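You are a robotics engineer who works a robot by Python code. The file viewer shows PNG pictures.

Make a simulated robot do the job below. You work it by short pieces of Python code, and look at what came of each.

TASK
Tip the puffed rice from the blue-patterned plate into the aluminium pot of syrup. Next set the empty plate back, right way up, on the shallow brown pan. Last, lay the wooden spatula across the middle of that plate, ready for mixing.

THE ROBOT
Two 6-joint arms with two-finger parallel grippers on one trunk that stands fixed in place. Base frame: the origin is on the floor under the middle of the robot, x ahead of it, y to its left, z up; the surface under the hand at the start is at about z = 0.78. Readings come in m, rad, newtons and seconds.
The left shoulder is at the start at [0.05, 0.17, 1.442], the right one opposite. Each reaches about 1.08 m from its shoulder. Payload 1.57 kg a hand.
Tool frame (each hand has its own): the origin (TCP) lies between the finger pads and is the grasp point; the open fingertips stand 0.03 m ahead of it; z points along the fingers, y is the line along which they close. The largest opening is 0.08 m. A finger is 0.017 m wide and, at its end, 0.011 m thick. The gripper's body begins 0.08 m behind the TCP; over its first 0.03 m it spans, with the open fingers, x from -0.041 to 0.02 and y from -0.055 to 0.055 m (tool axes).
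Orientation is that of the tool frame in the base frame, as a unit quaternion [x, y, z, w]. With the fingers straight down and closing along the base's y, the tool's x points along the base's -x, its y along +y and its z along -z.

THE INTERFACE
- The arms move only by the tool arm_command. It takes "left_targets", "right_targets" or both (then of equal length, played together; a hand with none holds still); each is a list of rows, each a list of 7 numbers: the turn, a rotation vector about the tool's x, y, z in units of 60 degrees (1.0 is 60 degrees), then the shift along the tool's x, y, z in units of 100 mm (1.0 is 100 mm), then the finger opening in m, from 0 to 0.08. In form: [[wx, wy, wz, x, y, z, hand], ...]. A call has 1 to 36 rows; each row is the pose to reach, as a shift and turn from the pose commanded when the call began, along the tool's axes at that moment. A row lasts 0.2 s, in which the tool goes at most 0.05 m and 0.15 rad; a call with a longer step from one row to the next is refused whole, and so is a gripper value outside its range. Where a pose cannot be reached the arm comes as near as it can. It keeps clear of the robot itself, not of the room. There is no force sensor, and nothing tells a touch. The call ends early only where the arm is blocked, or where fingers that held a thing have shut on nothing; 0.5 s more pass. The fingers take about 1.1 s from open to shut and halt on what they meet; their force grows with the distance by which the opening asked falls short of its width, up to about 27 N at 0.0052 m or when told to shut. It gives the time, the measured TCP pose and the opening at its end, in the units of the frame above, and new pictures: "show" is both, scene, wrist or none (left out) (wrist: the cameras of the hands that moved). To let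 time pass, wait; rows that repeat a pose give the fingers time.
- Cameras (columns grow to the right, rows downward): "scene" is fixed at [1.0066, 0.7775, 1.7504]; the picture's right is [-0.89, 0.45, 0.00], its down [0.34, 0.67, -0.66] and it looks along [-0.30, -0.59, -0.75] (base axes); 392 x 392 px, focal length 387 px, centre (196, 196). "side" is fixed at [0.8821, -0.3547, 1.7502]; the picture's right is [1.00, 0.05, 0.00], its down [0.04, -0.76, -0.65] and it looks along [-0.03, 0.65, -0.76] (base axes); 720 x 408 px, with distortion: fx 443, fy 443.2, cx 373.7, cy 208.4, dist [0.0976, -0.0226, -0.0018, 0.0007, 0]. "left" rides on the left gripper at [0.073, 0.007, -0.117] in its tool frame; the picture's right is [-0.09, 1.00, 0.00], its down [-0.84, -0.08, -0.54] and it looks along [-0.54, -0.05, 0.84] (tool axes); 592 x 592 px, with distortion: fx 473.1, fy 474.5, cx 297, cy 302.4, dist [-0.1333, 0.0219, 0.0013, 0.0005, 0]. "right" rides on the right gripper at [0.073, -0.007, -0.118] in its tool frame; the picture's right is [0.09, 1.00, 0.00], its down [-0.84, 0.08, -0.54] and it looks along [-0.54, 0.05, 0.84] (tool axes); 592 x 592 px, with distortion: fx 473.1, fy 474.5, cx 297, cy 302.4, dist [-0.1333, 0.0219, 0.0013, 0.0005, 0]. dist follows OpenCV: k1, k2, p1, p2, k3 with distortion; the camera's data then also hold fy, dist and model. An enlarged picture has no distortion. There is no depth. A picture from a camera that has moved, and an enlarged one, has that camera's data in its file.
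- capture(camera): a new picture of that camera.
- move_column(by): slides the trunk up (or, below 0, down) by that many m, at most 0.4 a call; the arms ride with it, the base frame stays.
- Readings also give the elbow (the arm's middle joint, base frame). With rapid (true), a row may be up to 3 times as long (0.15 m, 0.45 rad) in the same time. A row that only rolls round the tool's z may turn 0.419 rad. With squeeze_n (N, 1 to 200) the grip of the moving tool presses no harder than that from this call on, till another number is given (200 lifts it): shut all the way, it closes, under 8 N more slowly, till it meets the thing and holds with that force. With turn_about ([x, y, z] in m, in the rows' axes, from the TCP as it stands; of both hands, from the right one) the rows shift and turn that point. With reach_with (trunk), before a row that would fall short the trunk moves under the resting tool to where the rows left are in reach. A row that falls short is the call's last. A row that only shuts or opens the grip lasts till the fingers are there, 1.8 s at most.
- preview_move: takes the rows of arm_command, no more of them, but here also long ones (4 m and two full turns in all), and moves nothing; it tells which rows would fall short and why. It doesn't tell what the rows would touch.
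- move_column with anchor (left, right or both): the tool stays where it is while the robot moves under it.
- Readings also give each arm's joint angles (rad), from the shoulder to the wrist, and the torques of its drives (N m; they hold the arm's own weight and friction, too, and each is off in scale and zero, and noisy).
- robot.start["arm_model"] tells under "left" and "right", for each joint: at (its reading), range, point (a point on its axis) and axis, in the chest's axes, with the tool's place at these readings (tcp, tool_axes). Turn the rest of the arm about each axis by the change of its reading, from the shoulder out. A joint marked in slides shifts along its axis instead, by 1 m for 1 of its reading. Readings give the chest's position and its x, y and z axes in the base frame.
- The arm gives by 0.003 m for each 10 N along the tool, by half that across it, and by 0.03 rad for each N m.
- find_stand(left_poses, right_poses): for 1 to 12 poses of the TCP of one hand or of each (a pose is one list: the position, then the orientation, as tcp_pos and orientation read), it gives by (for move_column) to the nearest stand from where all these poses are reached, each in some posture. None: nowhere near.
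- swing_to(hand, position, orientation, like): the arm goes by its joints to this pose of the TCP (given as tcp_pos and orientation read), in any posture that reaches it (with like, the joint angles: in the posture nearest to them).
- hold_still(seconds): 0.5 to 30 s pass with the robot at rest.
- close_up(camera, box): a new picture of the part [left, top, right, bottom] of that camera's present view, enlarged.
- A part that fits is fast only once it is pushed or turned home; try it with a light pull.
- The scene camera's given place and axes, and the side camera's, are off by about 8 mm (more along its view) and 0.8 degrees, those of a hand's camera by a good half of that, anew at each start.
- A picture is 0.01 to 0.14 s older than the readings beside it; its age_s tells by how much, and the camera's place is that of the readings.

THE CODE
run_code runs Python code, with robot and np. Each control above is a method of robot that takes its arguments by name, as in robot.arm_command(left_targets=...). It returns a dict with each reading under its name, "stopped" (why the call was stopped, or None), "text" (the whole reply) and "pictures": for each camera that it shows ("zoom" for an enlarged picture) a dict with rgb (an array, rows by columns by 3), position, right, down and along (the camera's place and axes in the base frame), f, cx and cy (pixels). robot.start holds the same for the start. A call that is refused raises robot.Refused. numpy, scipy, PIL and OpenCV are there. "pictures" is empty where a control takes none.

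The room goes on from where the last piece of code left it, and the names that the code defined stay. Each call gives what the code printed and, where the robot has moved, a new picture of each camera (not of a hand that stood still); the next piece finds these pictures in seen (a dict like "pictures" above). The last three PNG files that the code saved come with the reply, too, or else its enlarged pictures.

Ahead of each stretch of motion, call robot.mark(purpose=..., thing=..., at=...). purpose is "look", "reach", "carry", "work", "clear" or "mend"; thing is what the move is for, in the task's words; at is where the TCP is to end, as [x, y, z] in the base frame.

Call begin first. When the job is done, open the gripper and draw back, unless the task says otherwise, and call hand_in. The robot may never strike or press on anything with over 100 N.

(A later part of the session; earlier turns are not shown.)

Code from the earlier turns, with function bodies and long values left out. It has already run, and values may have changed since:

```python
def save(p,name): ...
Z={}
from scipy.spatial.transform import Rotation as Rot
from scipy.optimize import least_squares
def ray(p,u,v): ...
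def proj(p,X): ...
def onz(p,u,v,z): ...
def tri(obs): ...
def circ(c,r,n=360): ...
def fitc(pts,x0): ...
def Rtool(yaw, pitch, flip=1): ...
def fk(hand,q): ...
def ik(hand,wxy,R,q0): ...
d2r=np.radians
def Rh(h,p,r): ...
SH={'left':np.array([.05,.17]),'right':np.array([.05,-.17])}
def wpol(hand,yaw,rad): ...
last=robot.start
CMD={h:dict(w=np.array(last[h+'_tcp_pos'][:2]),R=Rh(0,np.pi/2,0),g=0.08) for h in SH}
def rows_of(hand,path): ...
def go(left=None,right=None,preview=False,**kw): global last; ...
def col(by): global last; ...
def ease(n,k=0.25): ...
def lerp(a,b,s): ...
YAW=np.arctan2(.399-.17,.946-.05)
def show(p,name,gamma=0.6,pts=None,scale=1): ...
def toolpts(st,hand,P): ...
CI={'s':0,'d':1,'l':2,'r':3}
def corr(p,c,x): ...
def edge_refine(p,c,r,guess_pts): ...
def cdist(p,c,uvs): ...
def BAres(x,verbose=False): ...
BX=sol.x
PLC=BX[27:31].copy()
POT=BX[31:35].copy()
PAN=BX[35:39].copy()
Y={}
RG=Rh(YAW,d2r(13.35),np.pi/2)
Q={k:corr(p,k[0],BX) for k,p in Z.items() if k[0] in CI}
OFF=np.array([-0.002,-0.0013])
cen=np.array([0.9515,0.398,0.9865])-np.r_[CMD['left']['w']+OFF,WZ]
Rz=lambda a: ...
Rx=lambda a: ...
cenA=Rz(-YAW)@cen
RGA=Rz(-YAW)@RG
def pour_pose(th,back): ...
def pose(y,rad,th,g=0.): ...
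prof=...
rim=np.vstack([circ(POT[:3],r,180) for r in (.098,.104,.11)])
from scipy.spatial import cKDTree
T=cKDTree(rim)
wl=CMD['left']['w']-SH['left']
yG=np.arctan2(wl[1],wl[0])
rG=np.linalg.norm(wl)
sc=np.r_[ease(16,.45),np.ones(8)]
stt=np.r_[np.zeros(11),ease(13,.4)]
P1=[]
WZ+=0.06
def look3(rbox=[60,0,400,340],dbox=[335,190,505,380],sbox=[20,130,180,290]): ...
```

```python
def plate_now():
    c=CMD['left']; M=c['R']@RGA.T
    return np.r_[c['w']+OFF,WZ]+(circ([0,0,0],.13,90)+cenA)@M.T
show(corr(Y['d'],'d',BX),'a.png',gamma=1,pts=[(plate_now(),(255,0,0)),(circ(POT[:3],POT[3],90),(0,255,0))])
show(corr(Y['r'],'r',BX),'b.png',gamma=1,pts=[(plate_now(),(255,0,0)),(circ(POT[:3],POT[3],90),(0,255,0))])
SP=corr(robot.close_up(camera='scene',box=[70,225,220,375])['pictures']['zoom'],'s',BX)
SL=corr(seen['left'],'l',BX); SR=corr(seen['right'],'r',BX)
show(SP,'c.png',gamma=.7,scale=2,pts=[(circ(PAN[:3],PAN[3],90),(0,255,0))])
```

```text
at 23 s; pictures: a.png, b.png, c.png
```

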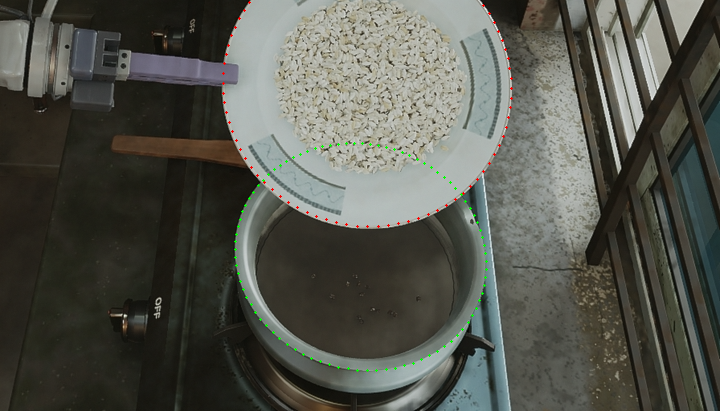

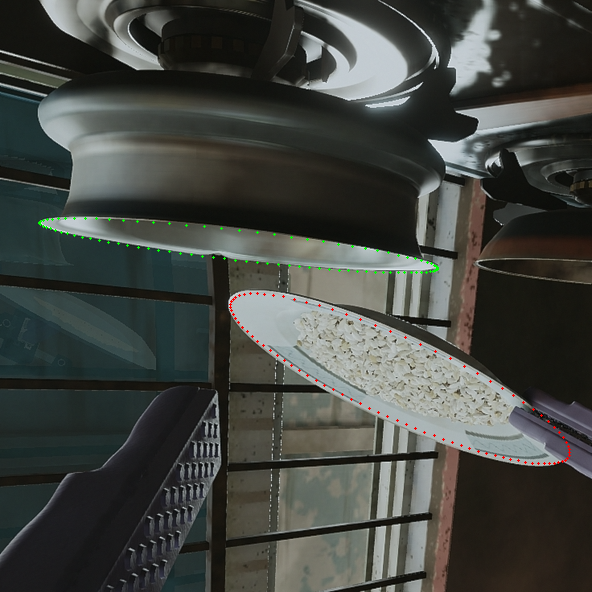

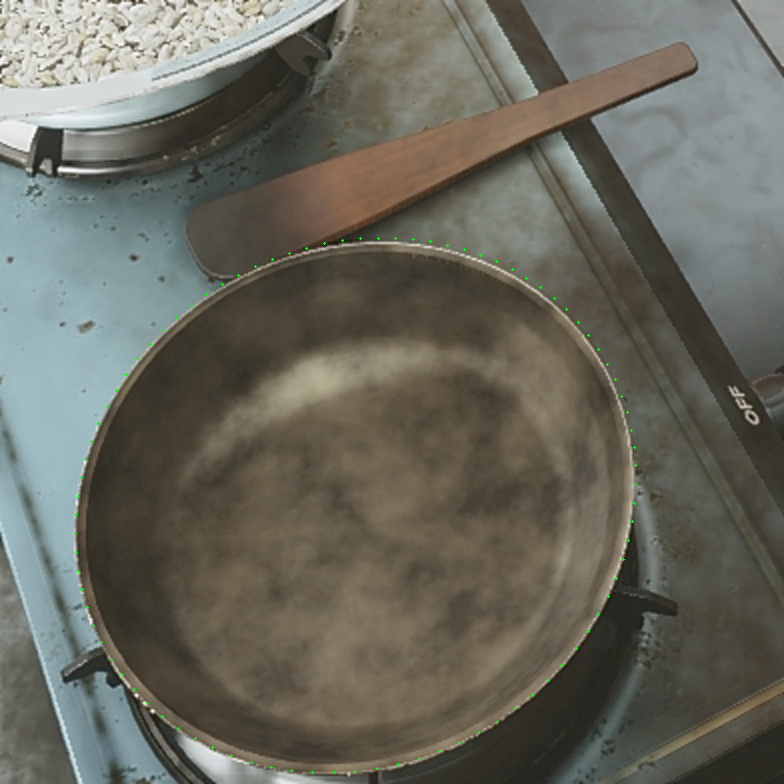

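```python
robot.mark(purpose='work',thing='tip the puffed rice into the aluminium pot',at=[0.813,0.160,1.065])
def tilt(t0,t1,b0,b1,n,k=.2):
    P=[]
    for s in ease(n,k):
        th=d2r(lerp(t0,t1,s)); P.append(pose(*pour_pose(th,lerp(b0,b1,s)),th))
    return P
r=go(tilt(25,43,.008,0.0,20))
look3(dbox=[325,185,515,405])
show(corr(Y['d'],'d',BX),'a.png',gamma=.8,pts=[(plate_now()[::3],(255,0,0))],scale=2)
show(corr(Y['r'],'r',BX),'b.png',gamma=.7,pts=[(plate_now()[::3],(255,0,0))])
```

```text
left 20 rows; max step 0.0018 0.019
t: 27.2
left_tcp_pos: [0.8144, 0.1545, 1.0642]
left_orientation: [0.688, 0.336, 0.604, 0.222]
left_width: 0.0025
left_joint angles: [-0.068, 0.0, 0.075, 0.075, -0.775, -0.243, -1.546]
left_joint torques: [-0.07, 0.01, -0.08, -0.26, -0.23, 1.26, 0.02]
left_elbow: [0.5003, 0.1379, 1.1047]
right_tcp_pos: [0.626, -0.096, 1.0396]
right_orientation: [-0.275, 0.755, 0.204, 0.559]
right_width: 0.0801
right_joint angles: [0.143, 0.0, 0.002, 0.017, 1.183, -0.88, -1.316]
right_joint torques: [0.15, -0.03, 0.07, -0.02, 0.83, 0.18, 0.01]
right_elbow: [0.3636, -0.2166, 1.1036]
left joints allow a turn about the tool's z of: [1.396, -4.538]
trunk travel left (down, up): [-0.609, 0.361]
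chest position: [0.0003, 0.0007, 1.1023]
chest axes: [[1.0, 0.0, -0.0005], [0.0, 1.0, 0.0001], [0.0005, -0.0001, 1.0]]
at 28 s; pictures: scene, left, side, a.png, b.png
```

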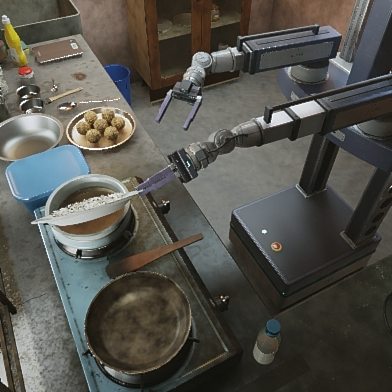

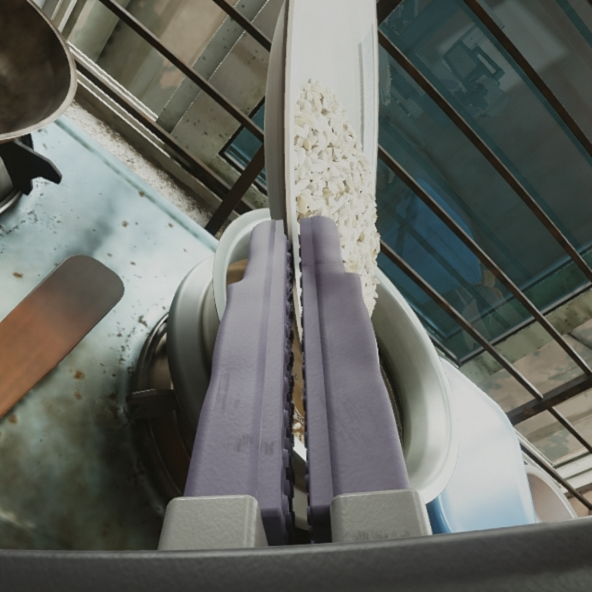

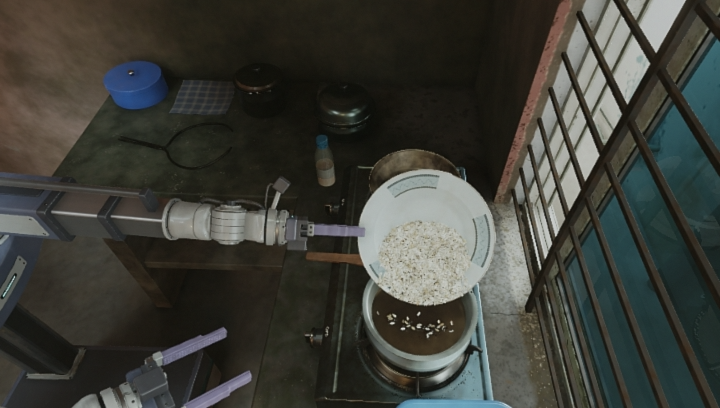

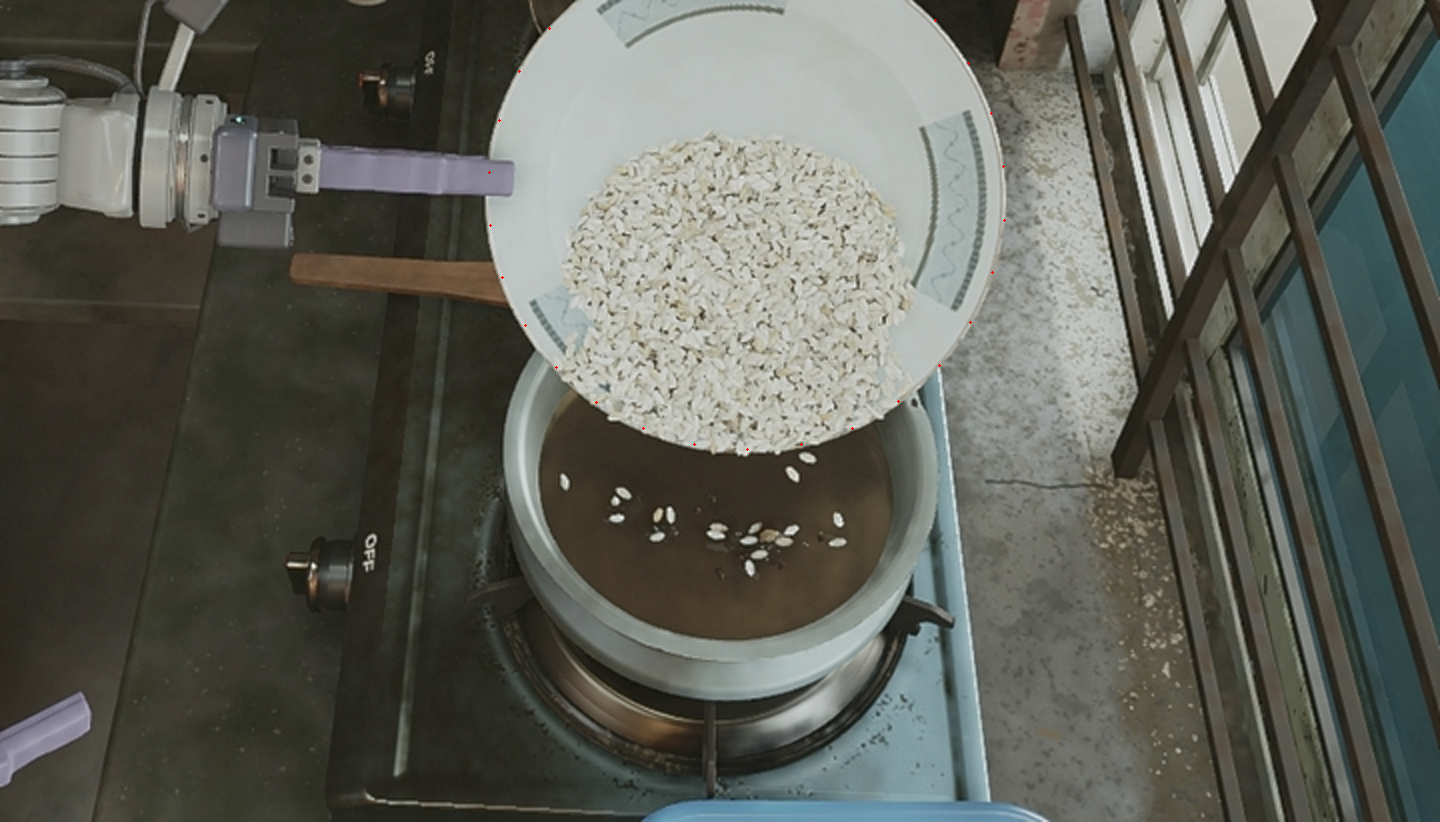

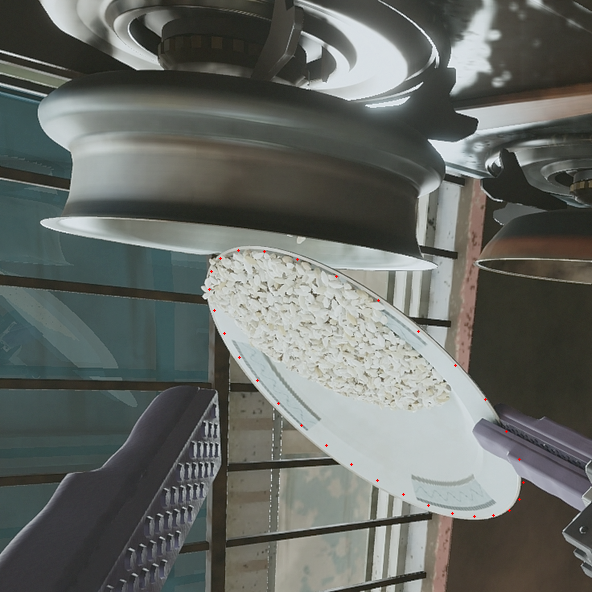

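```python
def pour_pose(th,back,dx=0.):
    lip=Rx(th)@(cenA+[0,-.13,0])+[-dx,-back,0]
    v=POT[:2]-OFF-SH['left']; D=np.linalg.norm(v)
    return np.arctan2(v[1],v[0])-np.arcsin(lip[1]/D), np.sqrt(D*D-lip[1]**2)-lip[0]
pn=plate_now(); cc=pn.mean(0); nn=(CMD['left']['R']@RGA.T)[:,2]; Dd=corr(Y['d'],'d',BX)
for uv in [(556,365),(566,260),(912,300),(905,385),(880,415)]:
    o,d=ray(Dd,uv[0]/2,uv[1]/2); X=o+d*((cc-o)@nn)/(d@nn); print(uv,X-POT[:3])
for back in (0,-.01,-.02):
  out=[]
  for th in (43,50,55,60,65,70):
    y,rad=pour_pose(d2r(th),back,.003); W=np.r_[wpol('left',y,rad)+OFF,WZ-.002]; M=Rz(y)@Rx(d2r(th))
    out.append(round(T.query(W+(prof+cenA)@M.T)[0].min(),4))
  print(back,out)
Y['d']=robot.close_up(camera='side',box=[325,185,515,405])['pictures']['zoom']
show(Y['d'],'a.png',gamma=.8,scale=2)
```

```text
(556, 365) [-0.0853  0.0303  0.023 ]
(566, 260) [-0.0823  0.0701  0.0602]
(912, 300) [0.0928 0.0565 0.0577]
(905, 385) [0.0915 0.0248 0.0281]
(880, 415) [0.0798 0.0134 0.0168]
0 [np.float64(0.0183), np.float64(0.0161), np.float64(0.0155), np.float64(0.0155), np.float64(0.0163), np.float64(0.0176)]
-0.01 [np.float64(0.0194), np.float64(0.017), np.float64(0.0162), np.float64(0.0163), np.float64(0.017), np.float64(0.0182)]
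-0.02 [np.float64(0.0199), np.float64(0.0174), np.float64(0.0165), np.float64(0.0164), np.float64(0.0171), np.float64(0.018)]
at 29 s; pictures: a.png
```

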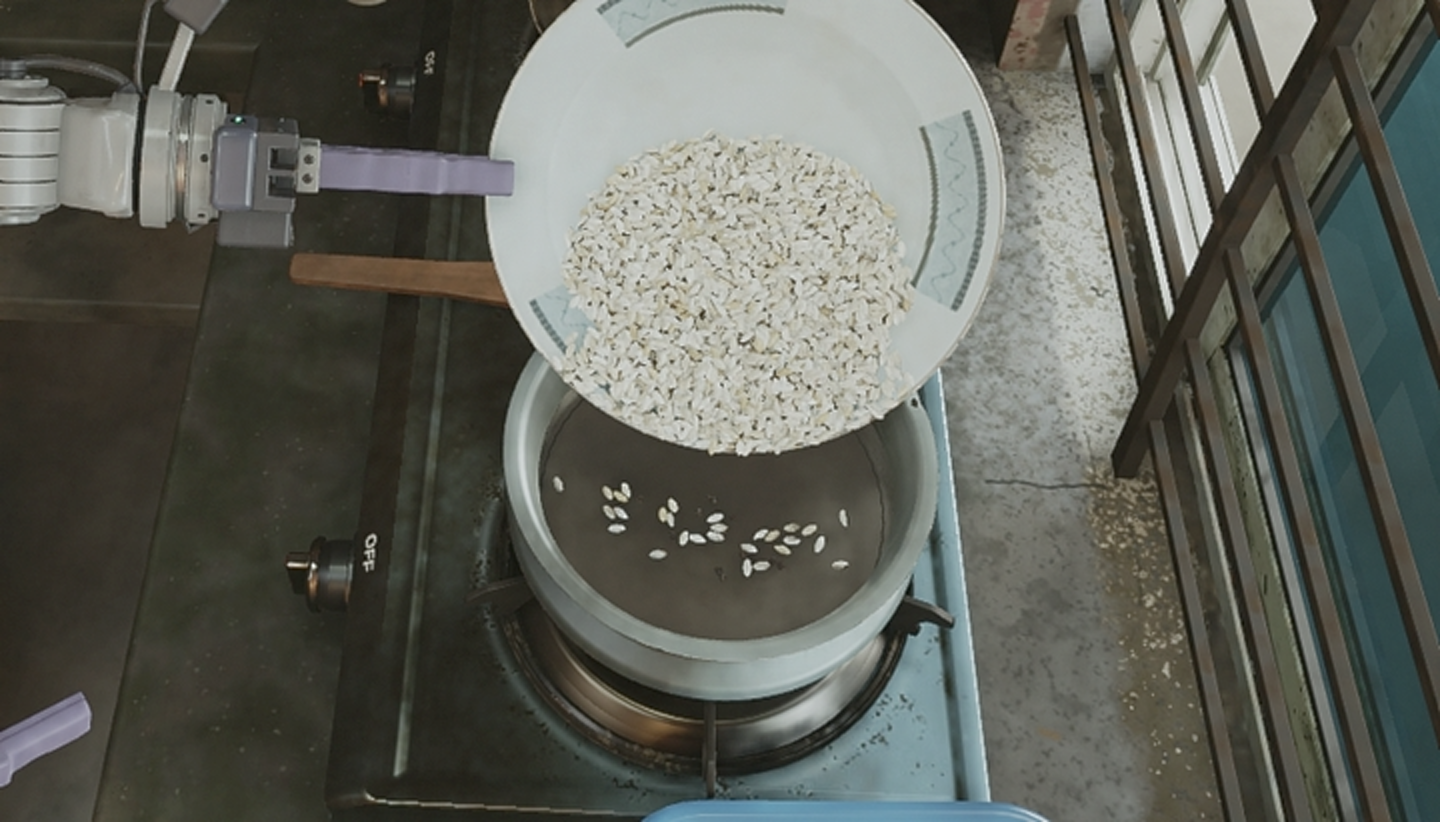

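```python
P=[]
sb=np.r_[ease(6,.5),np.ones(18)]
for s,b in zip(ease(24,.25),sb):
    th=d2r(lerp(43,56,s)); P.append(pose(*pour_pose(th,-.012*b,-.002*b),th))
r=go(P)
look3(dbox=[325,185,515,405])
show(corr(Y['d'],'d',BX),'a.png',gamma=.8,pts=[(plate_now()[::3],(255,0,0))],scale=2)
show(corr(Y['r'],'r',BX),'b.png',gamma=.7,pts=[(plate_now()[::3],(255,0,0))])
```

```text
left 24 rows; max step 0.0032 0.012
t: 33.5
left_tcp_pos: [0.8147, 0.1274, 1.0733]
left_orientation: [0.711, 0.248, 0.638, 0.162]
left_width: 0.0024
left_joint angles: [-0.113, 0.0, 0.075, 0.075, -0.979, -0.239, -1.564]
left_joint torques: [-0.3, 0.02, 0.25, 0.23, -0.38, 0.86, 0.05]
left_elbow: [0.4958, 0.1188, 1.1036]
right_tcp_pos: [0.626, -0.0961, 1.0396]
right_orientation: [-0.275, 0.755, 0.204, 0.559]
right_width: 0.0801
right_joint angles: [0.143, 0.0, 0.002, 0.017, 1.183, -0.88, -1.316]
right_joint torques: [0.06, -0.05, 0.04, -0.52, 0.83, 0.19, 0.0]
right_elbow: [0.3636, -0.2166, 1.1036]
left joints allow a turn about the tool's z of: [1.396, -4.538]
trunk travel left (down, up): [-0.609, 0.361]
chest position: [0.0003, 0.0007, 1.1023]
chest axes: [[1.0, 0.0, -0.0005], [0.0, 1.0, 0.0001], [0.0005, -0.0001, 1.0]]
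at 34 s; pictures: scene, left, side, a.png, b.png
```

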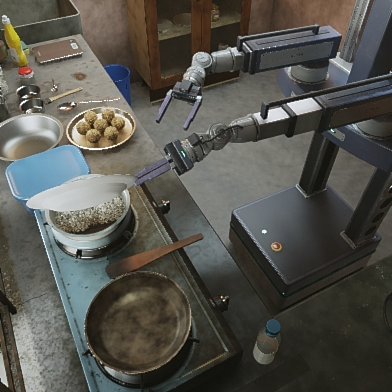

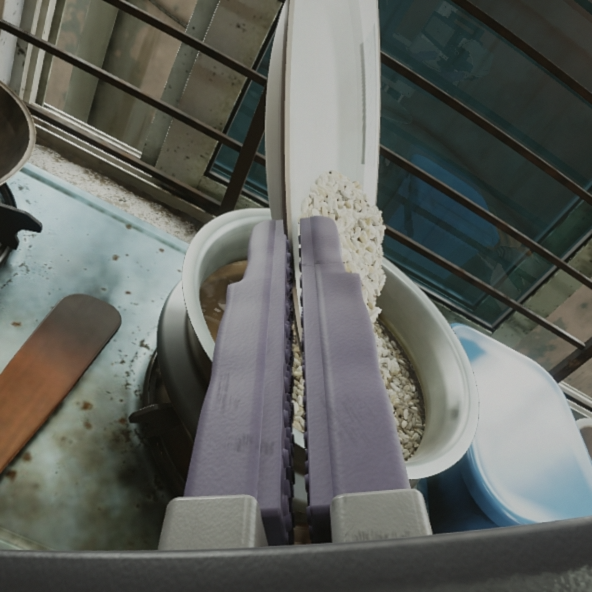

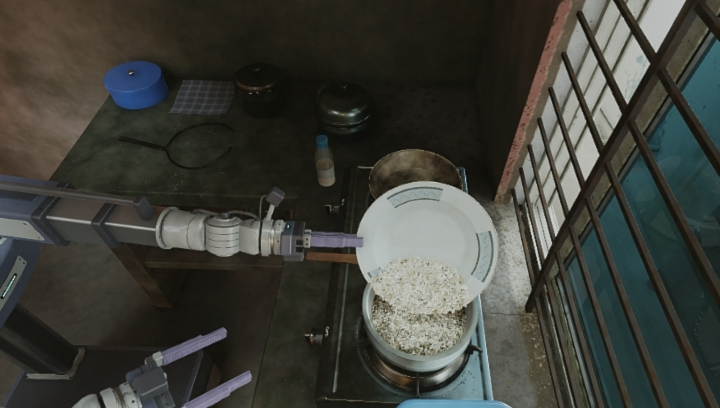

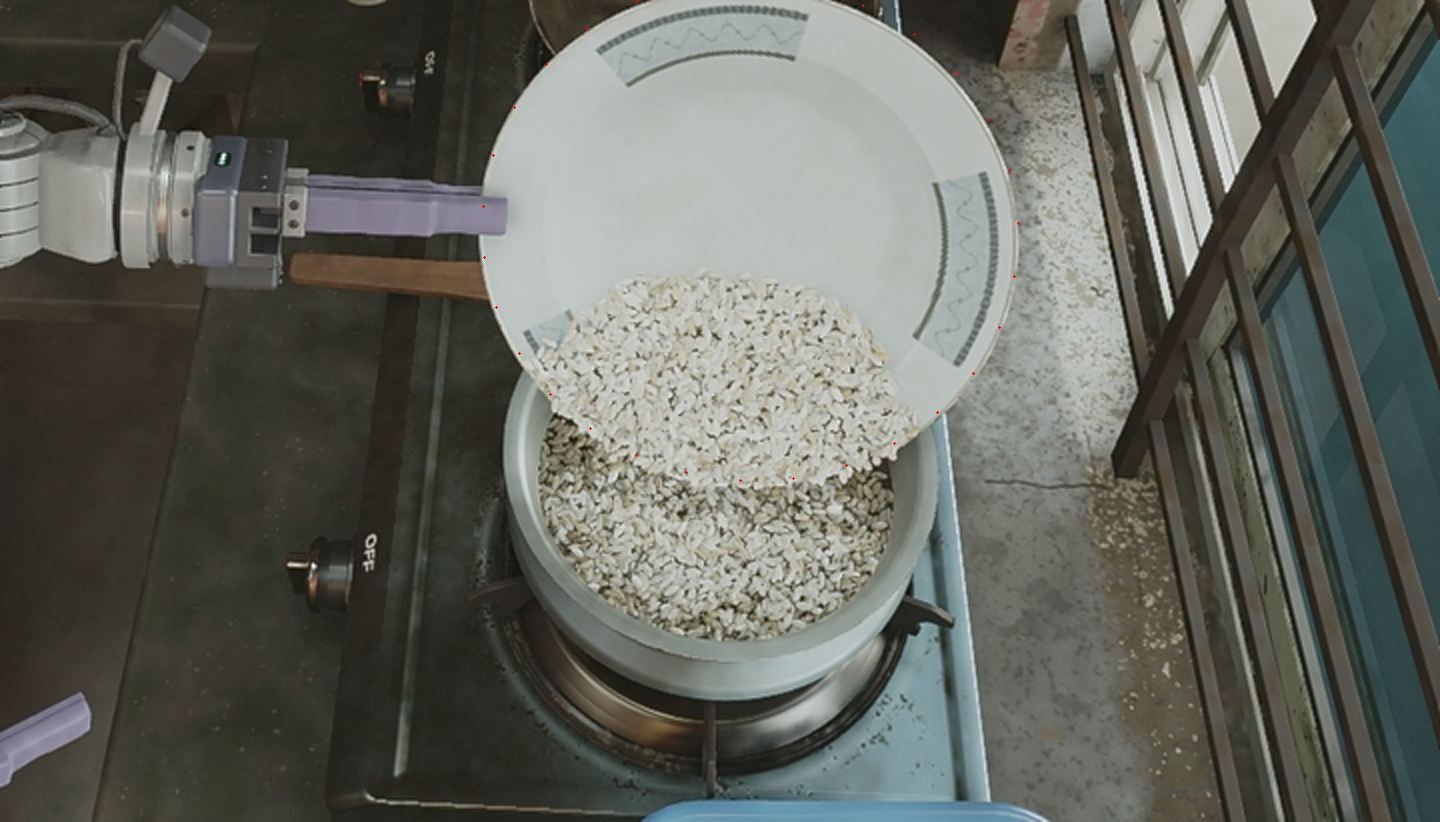

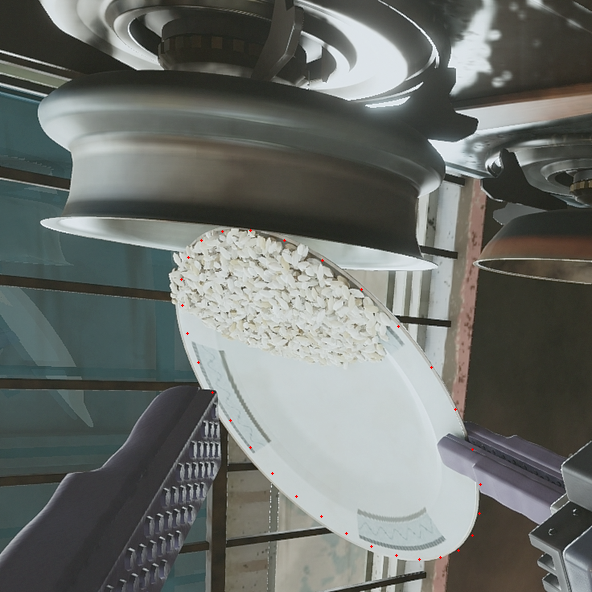

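```python
P=[]
for s in ease(24,.25):
    th=d2r(lerp(56,72,s)); P.append(pose(*pour_pose(th,lerp(-.012,-.004,s),-.001),th))
r=go(P)
look3(dbox=[325,185,515,405])
show(corr(Y['d'],'d',BX),'a.png',gamma=.8,pts=[(plate_now()[::3],(255,0,0))],scale=2)
show(corr(Y['r'],'r',BX),'b.png',gamma=.7,pts=[(plate_now()[::3],(255,0,0))])
```

```text
left 24 rows; max step 0.0013 0.014
t: 40.0
left_tcp_pos: [0.8149, 0.1063, 1.0853]
left_orientation: [0.719, 0.141, 0.676, 0.076]
left_width: 0.0024
left_joint angles: [-0.148, 0.0, 0.075, 0.075, -1.255, -0.243, -1.573]
left_joint torques: [0.33, -0.02, -0.15, -0.17, -0.41, 0.61, 0.07]
left_elbow: [0.497, 0.1036, 1.1062]
right_tcp_pos: [0.626, -0.0961, 1.0396]
right_orientation: [-0.275, 0.755, 0.204, 0.559]
right_width: 0.0801
right_joint angles: [0.143, 0.0, 0.002, 0.017, 1.183, -0.88, -1.316]
right_joint torques: [0.12, -0.06, -0.19, -0.14, 0.84, 0.18, 0.01]
right_elbow: [0.3636, -0.2166, 1.1036]
left joints allow a turn about the tool's z of: [1.396, -4.538]
trunk travel left (down, up): [-0.609, 0.361]
chest position: [0.0003, 0.0007, 1.1023]
chest axes: [[1.0, 0.0, -0.0005], [0.0, 1.0, 0.0001], [0.0005, -0.0001, 1.0]]
at 41 s; pictures: scene, left, side, a.png, b.png
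```

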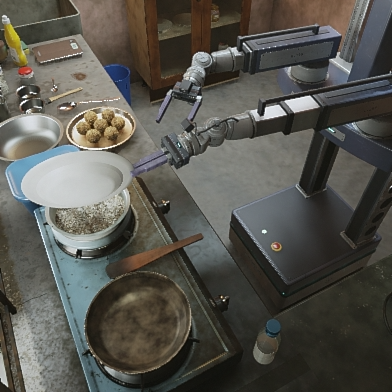

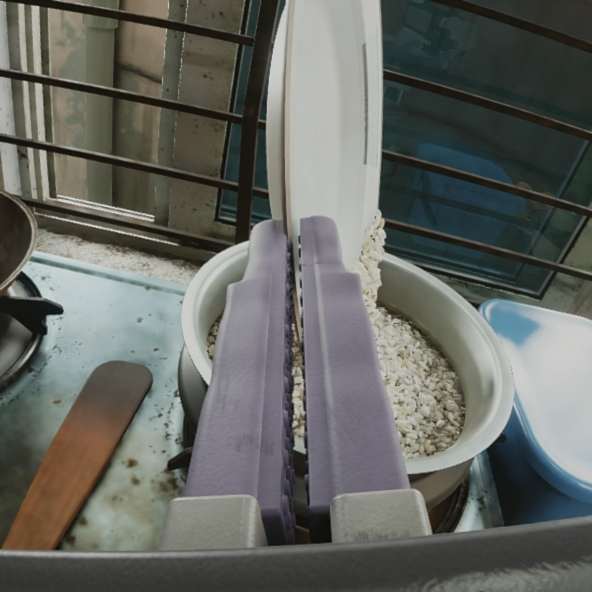

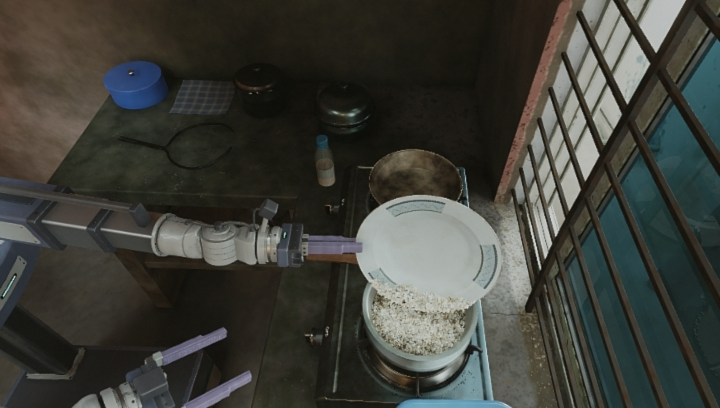

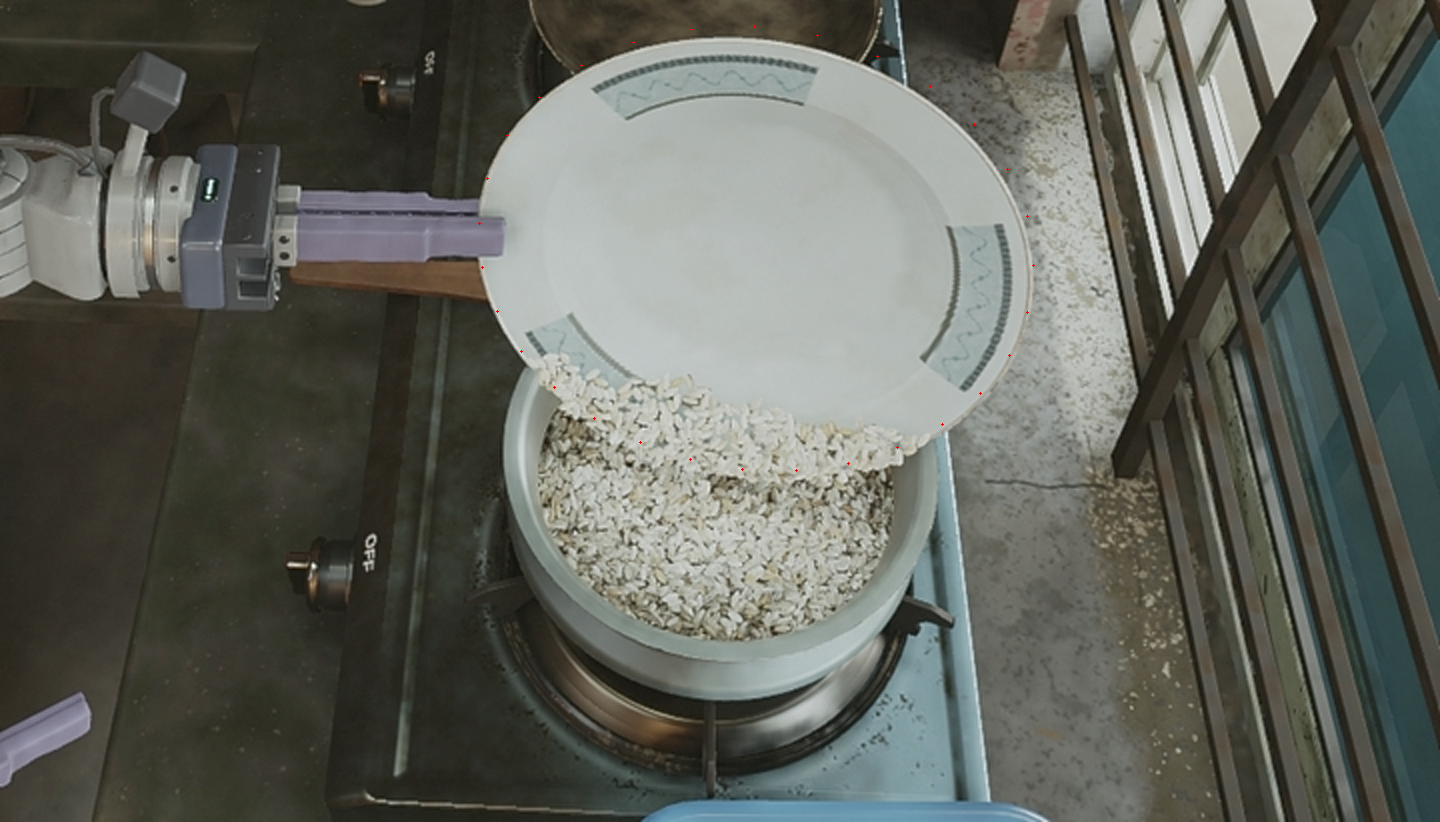

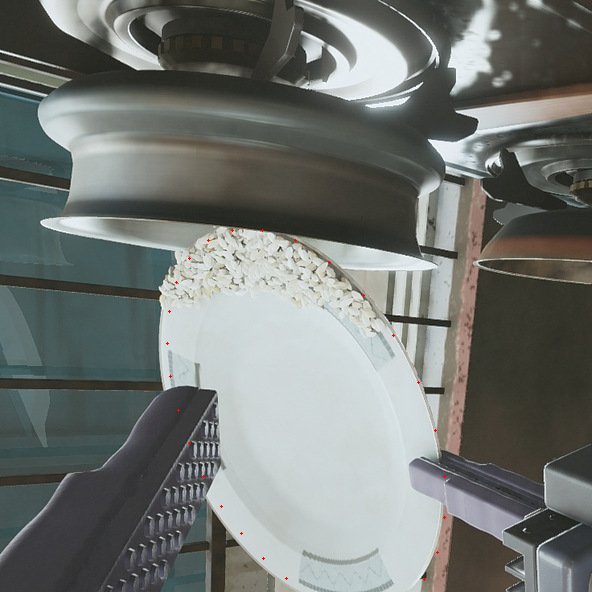

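```python
pn=plate_now(); cc=pn.mean(0); nn=(CMD['left']['R']@RGA.T)[:,2]; Dd=corr(Y['d'],'d',BX); Dr=corr(Y['r'],'r',BX)
print(tri([(Dd,535/2,362/2),(Dr,379,326)])[0]-POT[:3], tri([(Dd,926/2,440/2),(Dr,162,303)])[0]-POT[:3])
Y['d']=robot.close_up(camera='side',box=[355,265,485,345])['pictures']['zoom']
Y['r']=robot.close_up(camera='right',box=[140,90,300,250])['pictures']['zoom']
Y['l']=robot.close_up(camera='left',box=[300,190,460,350])['pictures']['zoom']
```

```text
[-0.0956  0.0239  0.0357] [ 0.0978 -0.01    0.0349]
at 41 s; pictures: 084_zoom.png, 085_zoom.png, 086_zoom.png
```

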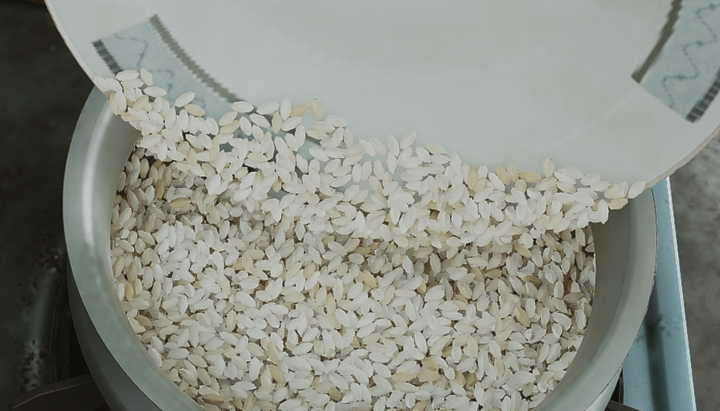

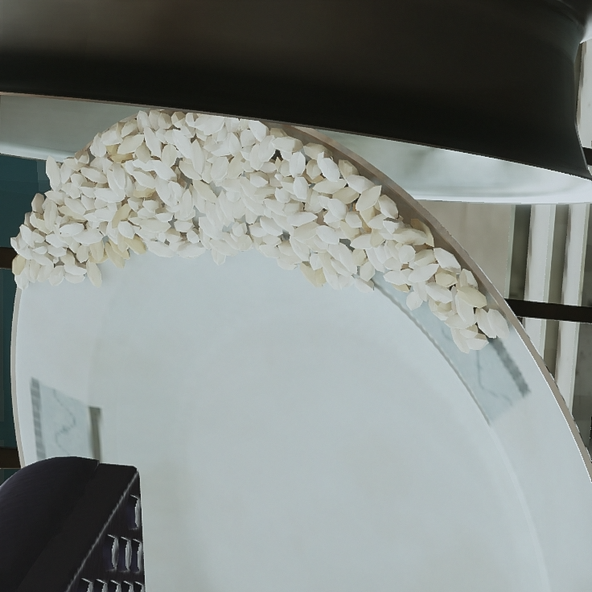

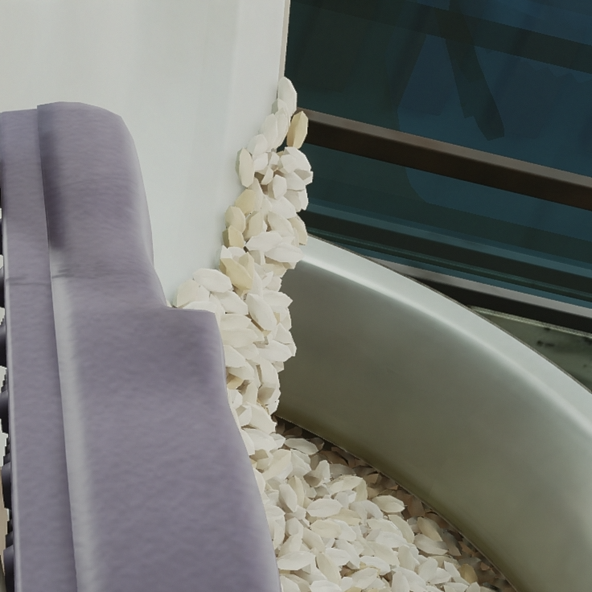

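```python
Ry=lambda a:Rot.from_euler('y',a).as_matrix()
midA=cenA+[0,-.087,0]
def pose2(th,tgt):
    def res(x):
        return np.r_[wpol('left',x[0],x[1])+OFF,WZ]+Rz(x[0])@Ry(x[2])@Rx(th)@midA-tgt
    x=least_squares(res,[-.15,.555,0]).x
    return (wpol('left',x[0],x[1]),Rz(x[0])@Ry(x[2])@Rx(th)@RGA,0.),x
c=CMD['left']; m0=np.r_[c['w']+OFF,WZ]+c['R']@RGA.T@midA; print(m0-POT[:3])
m1=m0+[-.001,-.005,0]
def clear(p):
    return round(T.query(np.r_[p[0]+OFF,WZ-.003]+(prof+cenA)@(p[1]@RGA.T).T)[0].min(),4)
P=[]
for s in ease(20,.25):
    p,x=pose2(d2r(lerp(72,92,s)),lerp(m0,m1,min(1,3*s))); P.append(p)
print(x,[clear(p) for p in P[::3]],P[-1][0])
print(toolpts(last,'right',[[0,.05,.03],[0,.055,-.08]]))
t=go(P,preview=True)
```

```text
[0.0003 0.0093 0.0296]
[-0.1854  0.5549  0.043 ] [np.float64(0.0191), np.float64(0.0194), np.float64(0.0196), np.float64(0.0196), np.float64(0.0192), np.float64(0.0187), np.float64(0.0184)] [0.5954 0.0677]
[[ 0.6158 -0.0394  1.0309]
 [ 0.532  -0.1033  1.063 ]]
left 20 rows; max step 0.0024 0.022
every row is in reach
at 41 s; pictures: scene, side
```

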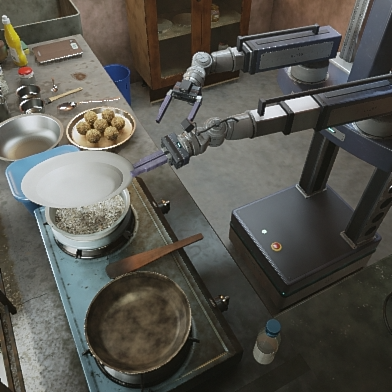

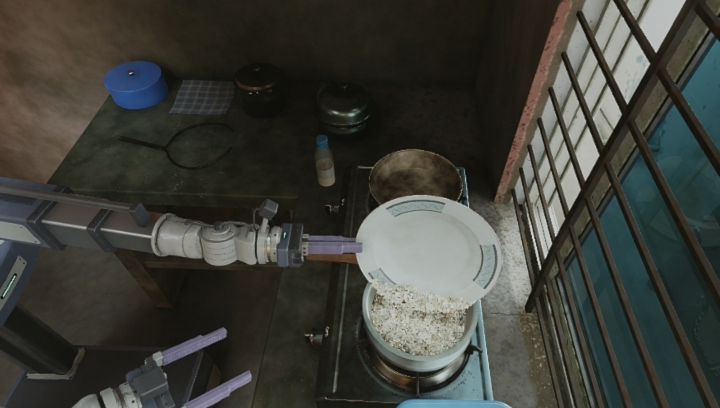

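```python
r=go(P)
look3(dbox=[325,185,515,405])
show(corr(Y['d'],'d',BX),'a.png',gamma=.8,pts=[(plate_now()[::3],(255,0,0))],scale=2)
show(corr(Y['r'],'r',BX),'b.png',gamma=.7,pts=[(plate_now()[::3],(255,0,0))])
```

```text
left 20 rows; max step 0.0024 0.022
t: 44.9
left_tcp_pos: [0.8127, 0.0776, 1.0953]
left_orientation: [0.72, 0.002, 0.693, -0.034]
left_width: 0.0024
left_joint angles: [-0.188, 0.0, 0.077, 0.077, -1.417, -0.243, -1.766]
left_joint torques: [-0.3, 0.01, 0.2, 0.29, -0.42, 0.17, 0.02]
left_elbow: [0.4956, 0.0836, 1.1043]
right_tcp_pos: [0.626, -0.0961, 1.0396]
right_orientation: [-0.275, 0.755, 0.204, 0.559]
right_width: 0.0801
right_joint angles: [0.143, 0.0, 0.002, 0.017, 1.183, -0.88, -1.316]
right_joint torques: [0.03, -0.05, 0.09, -0.5, 0.82, 0.18, 0.0]
right_elbow: [0.3636, -0.2166, 1.1036]
left joints allow a turn about the tool's z of: [1.222, -4.712]
trunk travel left (down, up): [-0.609, 0.361]
chest position: [0.0003, 0.0006, 1.1023]
chest axes: [[1.0, 0.0, -0.0005], [0.0, 1.0, 0.0002], [0.0005, -0.0002, 1.0]]
at 45 s; pictures: scene, left, side, a.png, b.png
```

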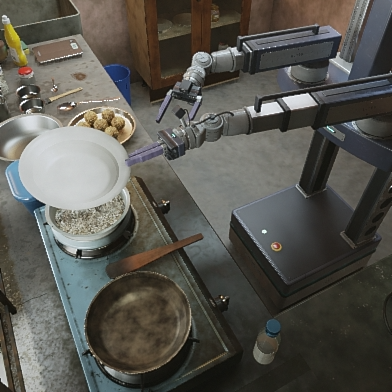

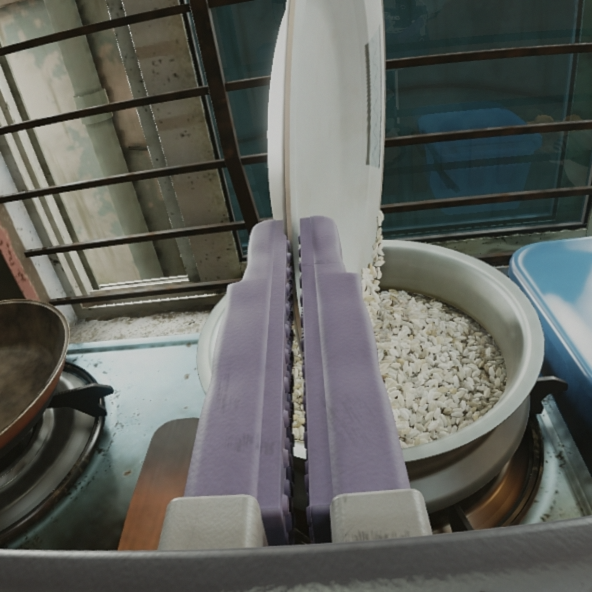

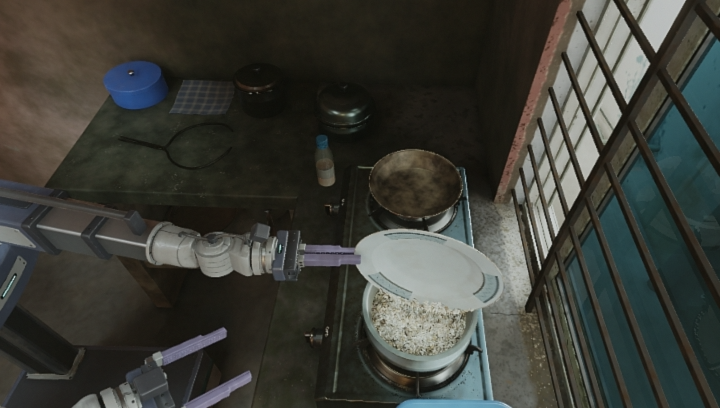

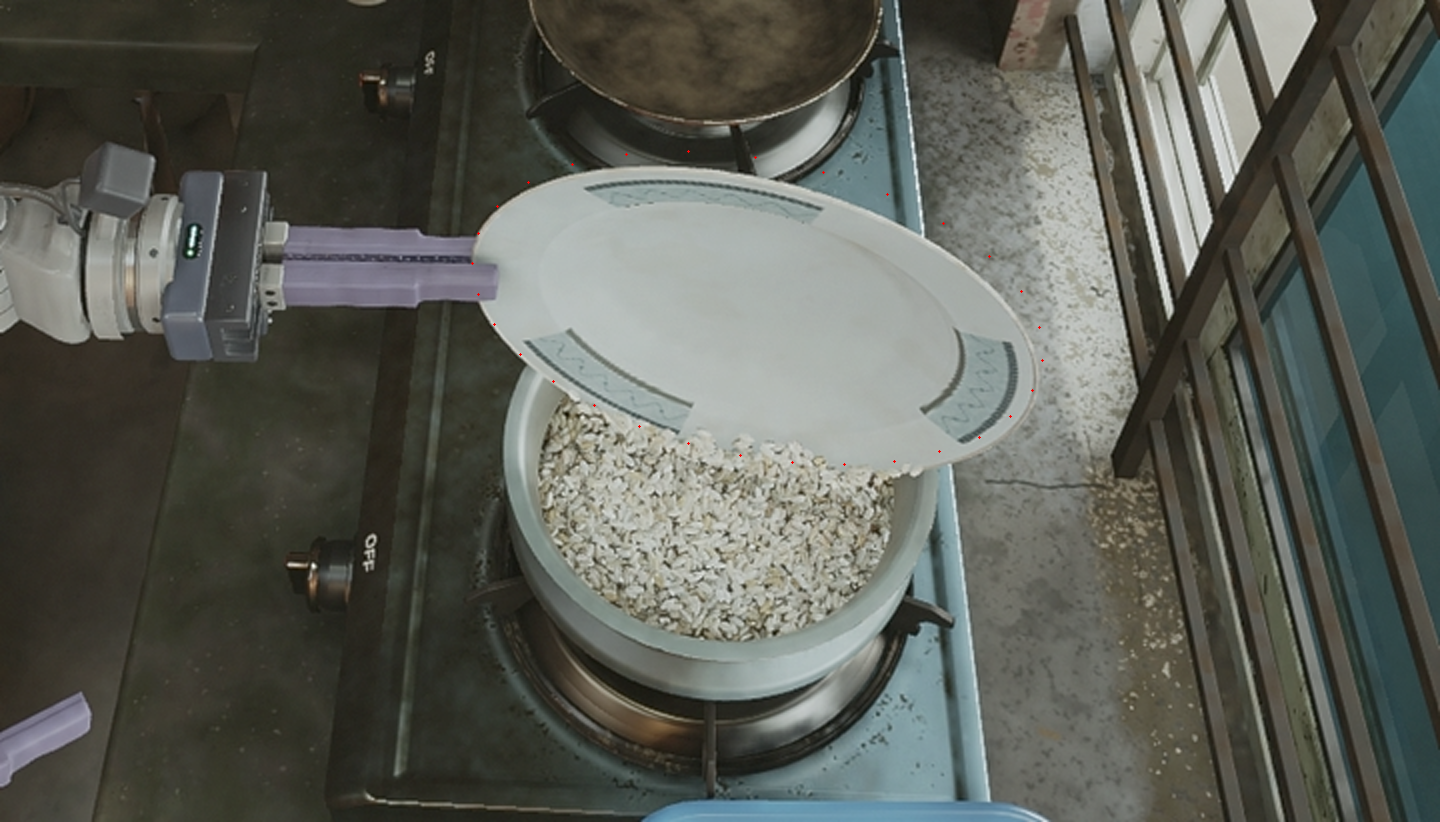

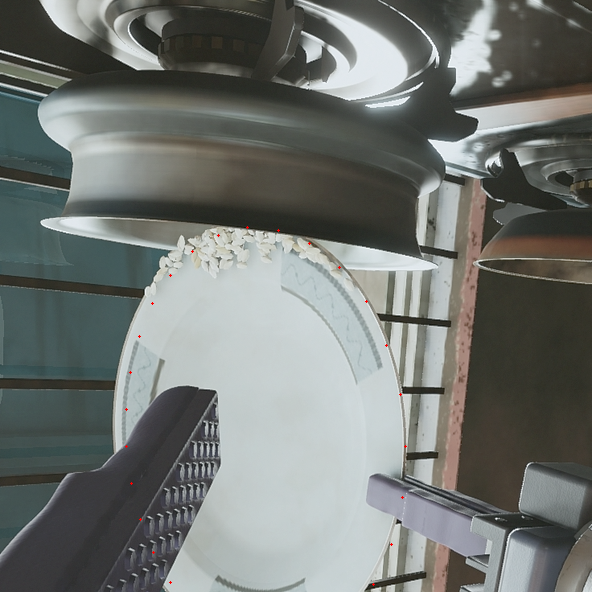

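```python
m2=m1+[-.002,.008,-.002]
P=[]
for s in ease(14,.3):
    p,x=pose2(d2r(lerp(92,112,s)),lerp(m1,m2,s)); P.append(p)
print(x,[clear(p) for p in P[::3]],P[-1][0])
assert min(clear(p) for p in P)>.014
t=go(P,preview=True)
assert 'every row' in t
r=go(P)
look3(dbox=[325,185,515,405])
show(corr(Y['d'],'d',BX),'a.png',gamma=.8,pts=[(plate_now()[::3],(255,0,0))],scale=2)
show(corr(Y['r'],'r',BX),'b.png',gamma=.7,pts=[(plate_now()[::3],(255,0,0))])
```

```text
[-0.2054  0.5558  0.1213] [np.float64(0.0184), np.float64(0.0179), np.float64(0.0169), np.float64(0.0157), np.float64(0.0149)] [0.5941 0.0566]
left 14 rows; max step 0.0018 0.033
every row is in reach
left 14 rows; max step 0.0018 0.033
t: 48.9
left_tcp_pos: [0.8123, 0.0572, 1.0962]
left_orientation: [0.706, -0.141, 0.68, -0.142]
left_width: 0.0024
left_joint angles: [-0.208, 0.0, 0.077, 0.077, -1.408, -0.22, -2.131]
left_joint torques: [-0.31, 0.01, 0.24, 0.24, -0.23, 0.19, 0.01]
left_elbow: [0.4938, 0.0766, 1.1032]
right_tcp_pos: [0.626, -0.0962, 1.0396]
right_orientation: [-0.275, 0.755, 0.204, 0.559]
right_width: 0.0801
right_joint angles: [0.143, 0.0, 0.002, 0.017, 1.183, -0.88, -1.316]
right_joint torques: [0.05, -0.04, 0.08, 0.01, 0.83, 0.18, 0.01]
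right_elbow: [0.3636, -0.2166, 1.1036]
left joints allow a turn about the tool's z of: [0.873, -5.061]
trunk travel left (down, up): [-0.609, 0.361]
chest position: [0.0003, 0.0006, 1.1023]
chest axes: [[1.0, 0.0, -0.0005], [0.0, 1.0, 0.0002], [0.0005, -0.0002, 1.0]]
at 49 s; pictures: scene, left, side, a.png, b.png
```

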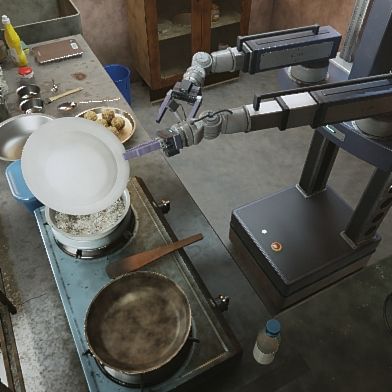

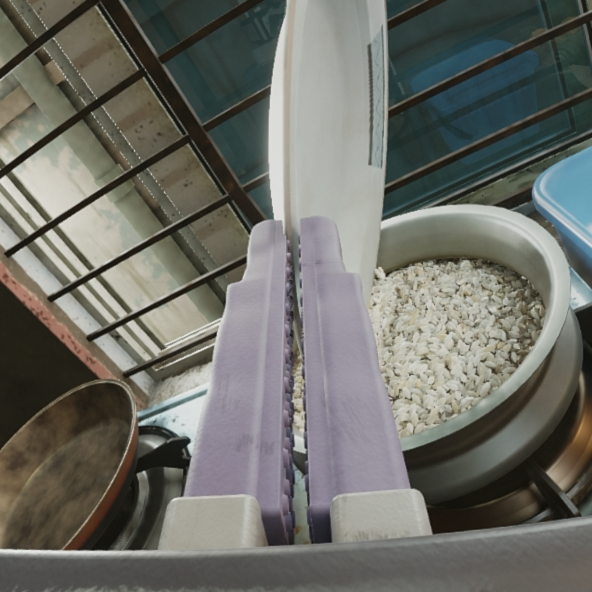

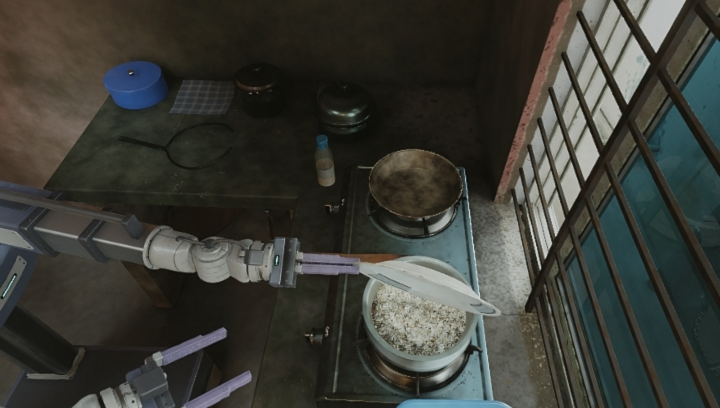

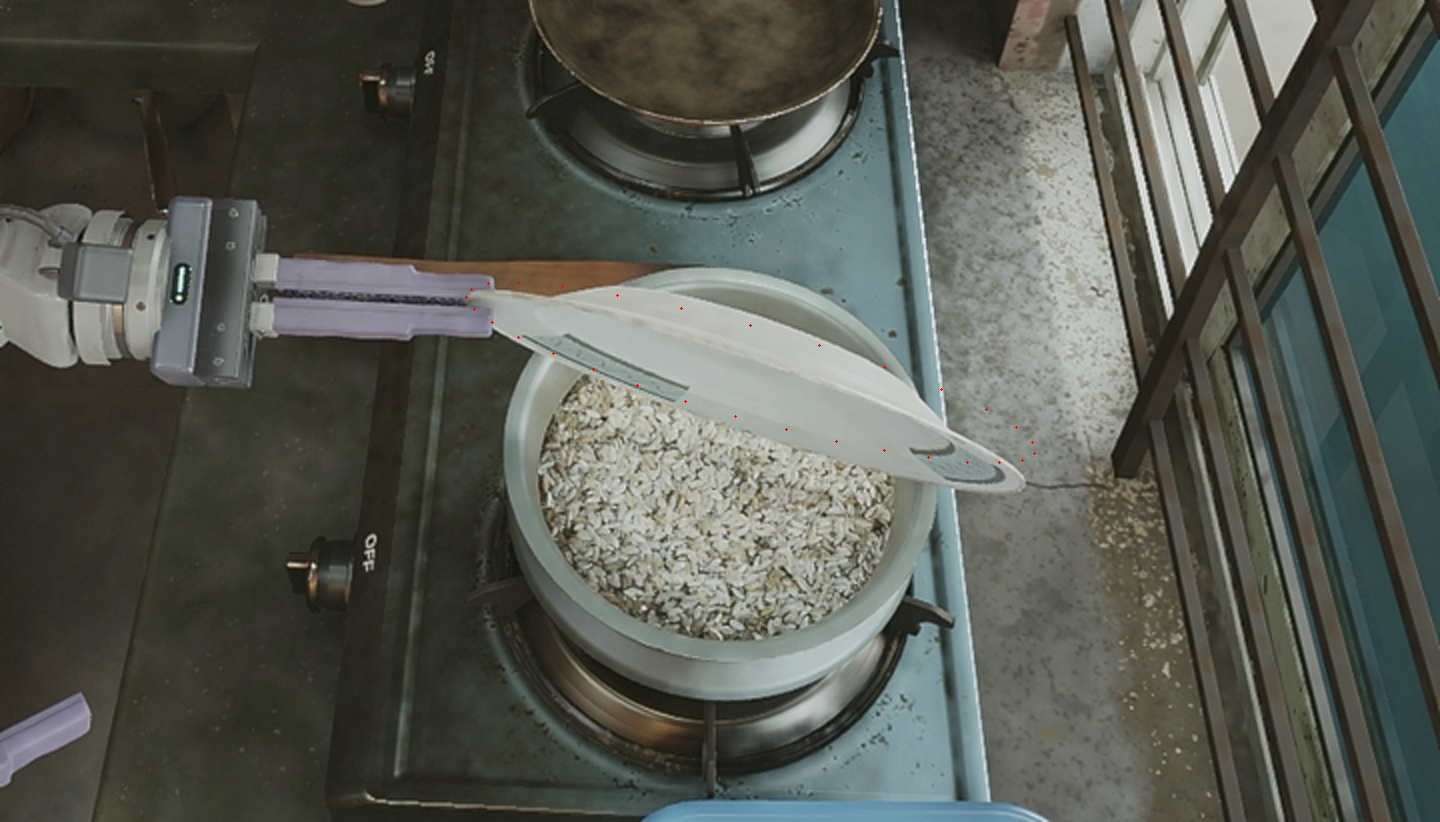

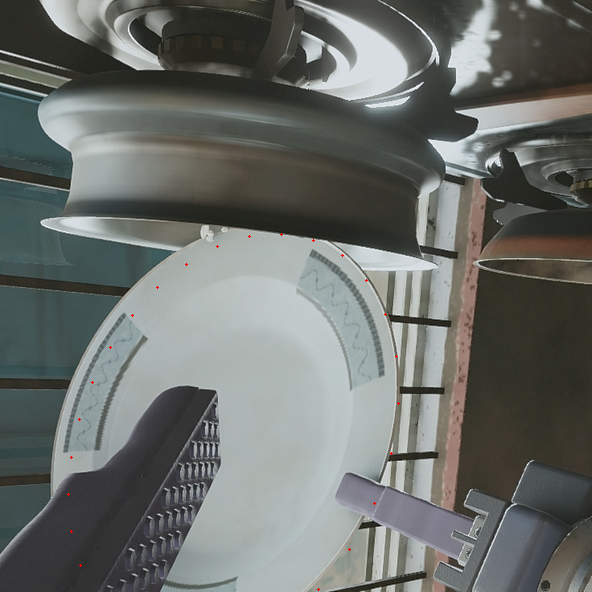

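```python
Y['d']=robot.close_up(camera='side',box=[365,265,485,335])['pictures']['zoom']
Y['r']=robot.close_up(camera='right',box=[140,80,260,200])['pictures']['zoom']
Y['l']=robot.close_up(camera='left',box=[320,220,440,340])['pictures']['zoom']
```

```text
at 49 s; pictures: 100_zoom.png, 101_zoom.png, 102_zoom.png
```

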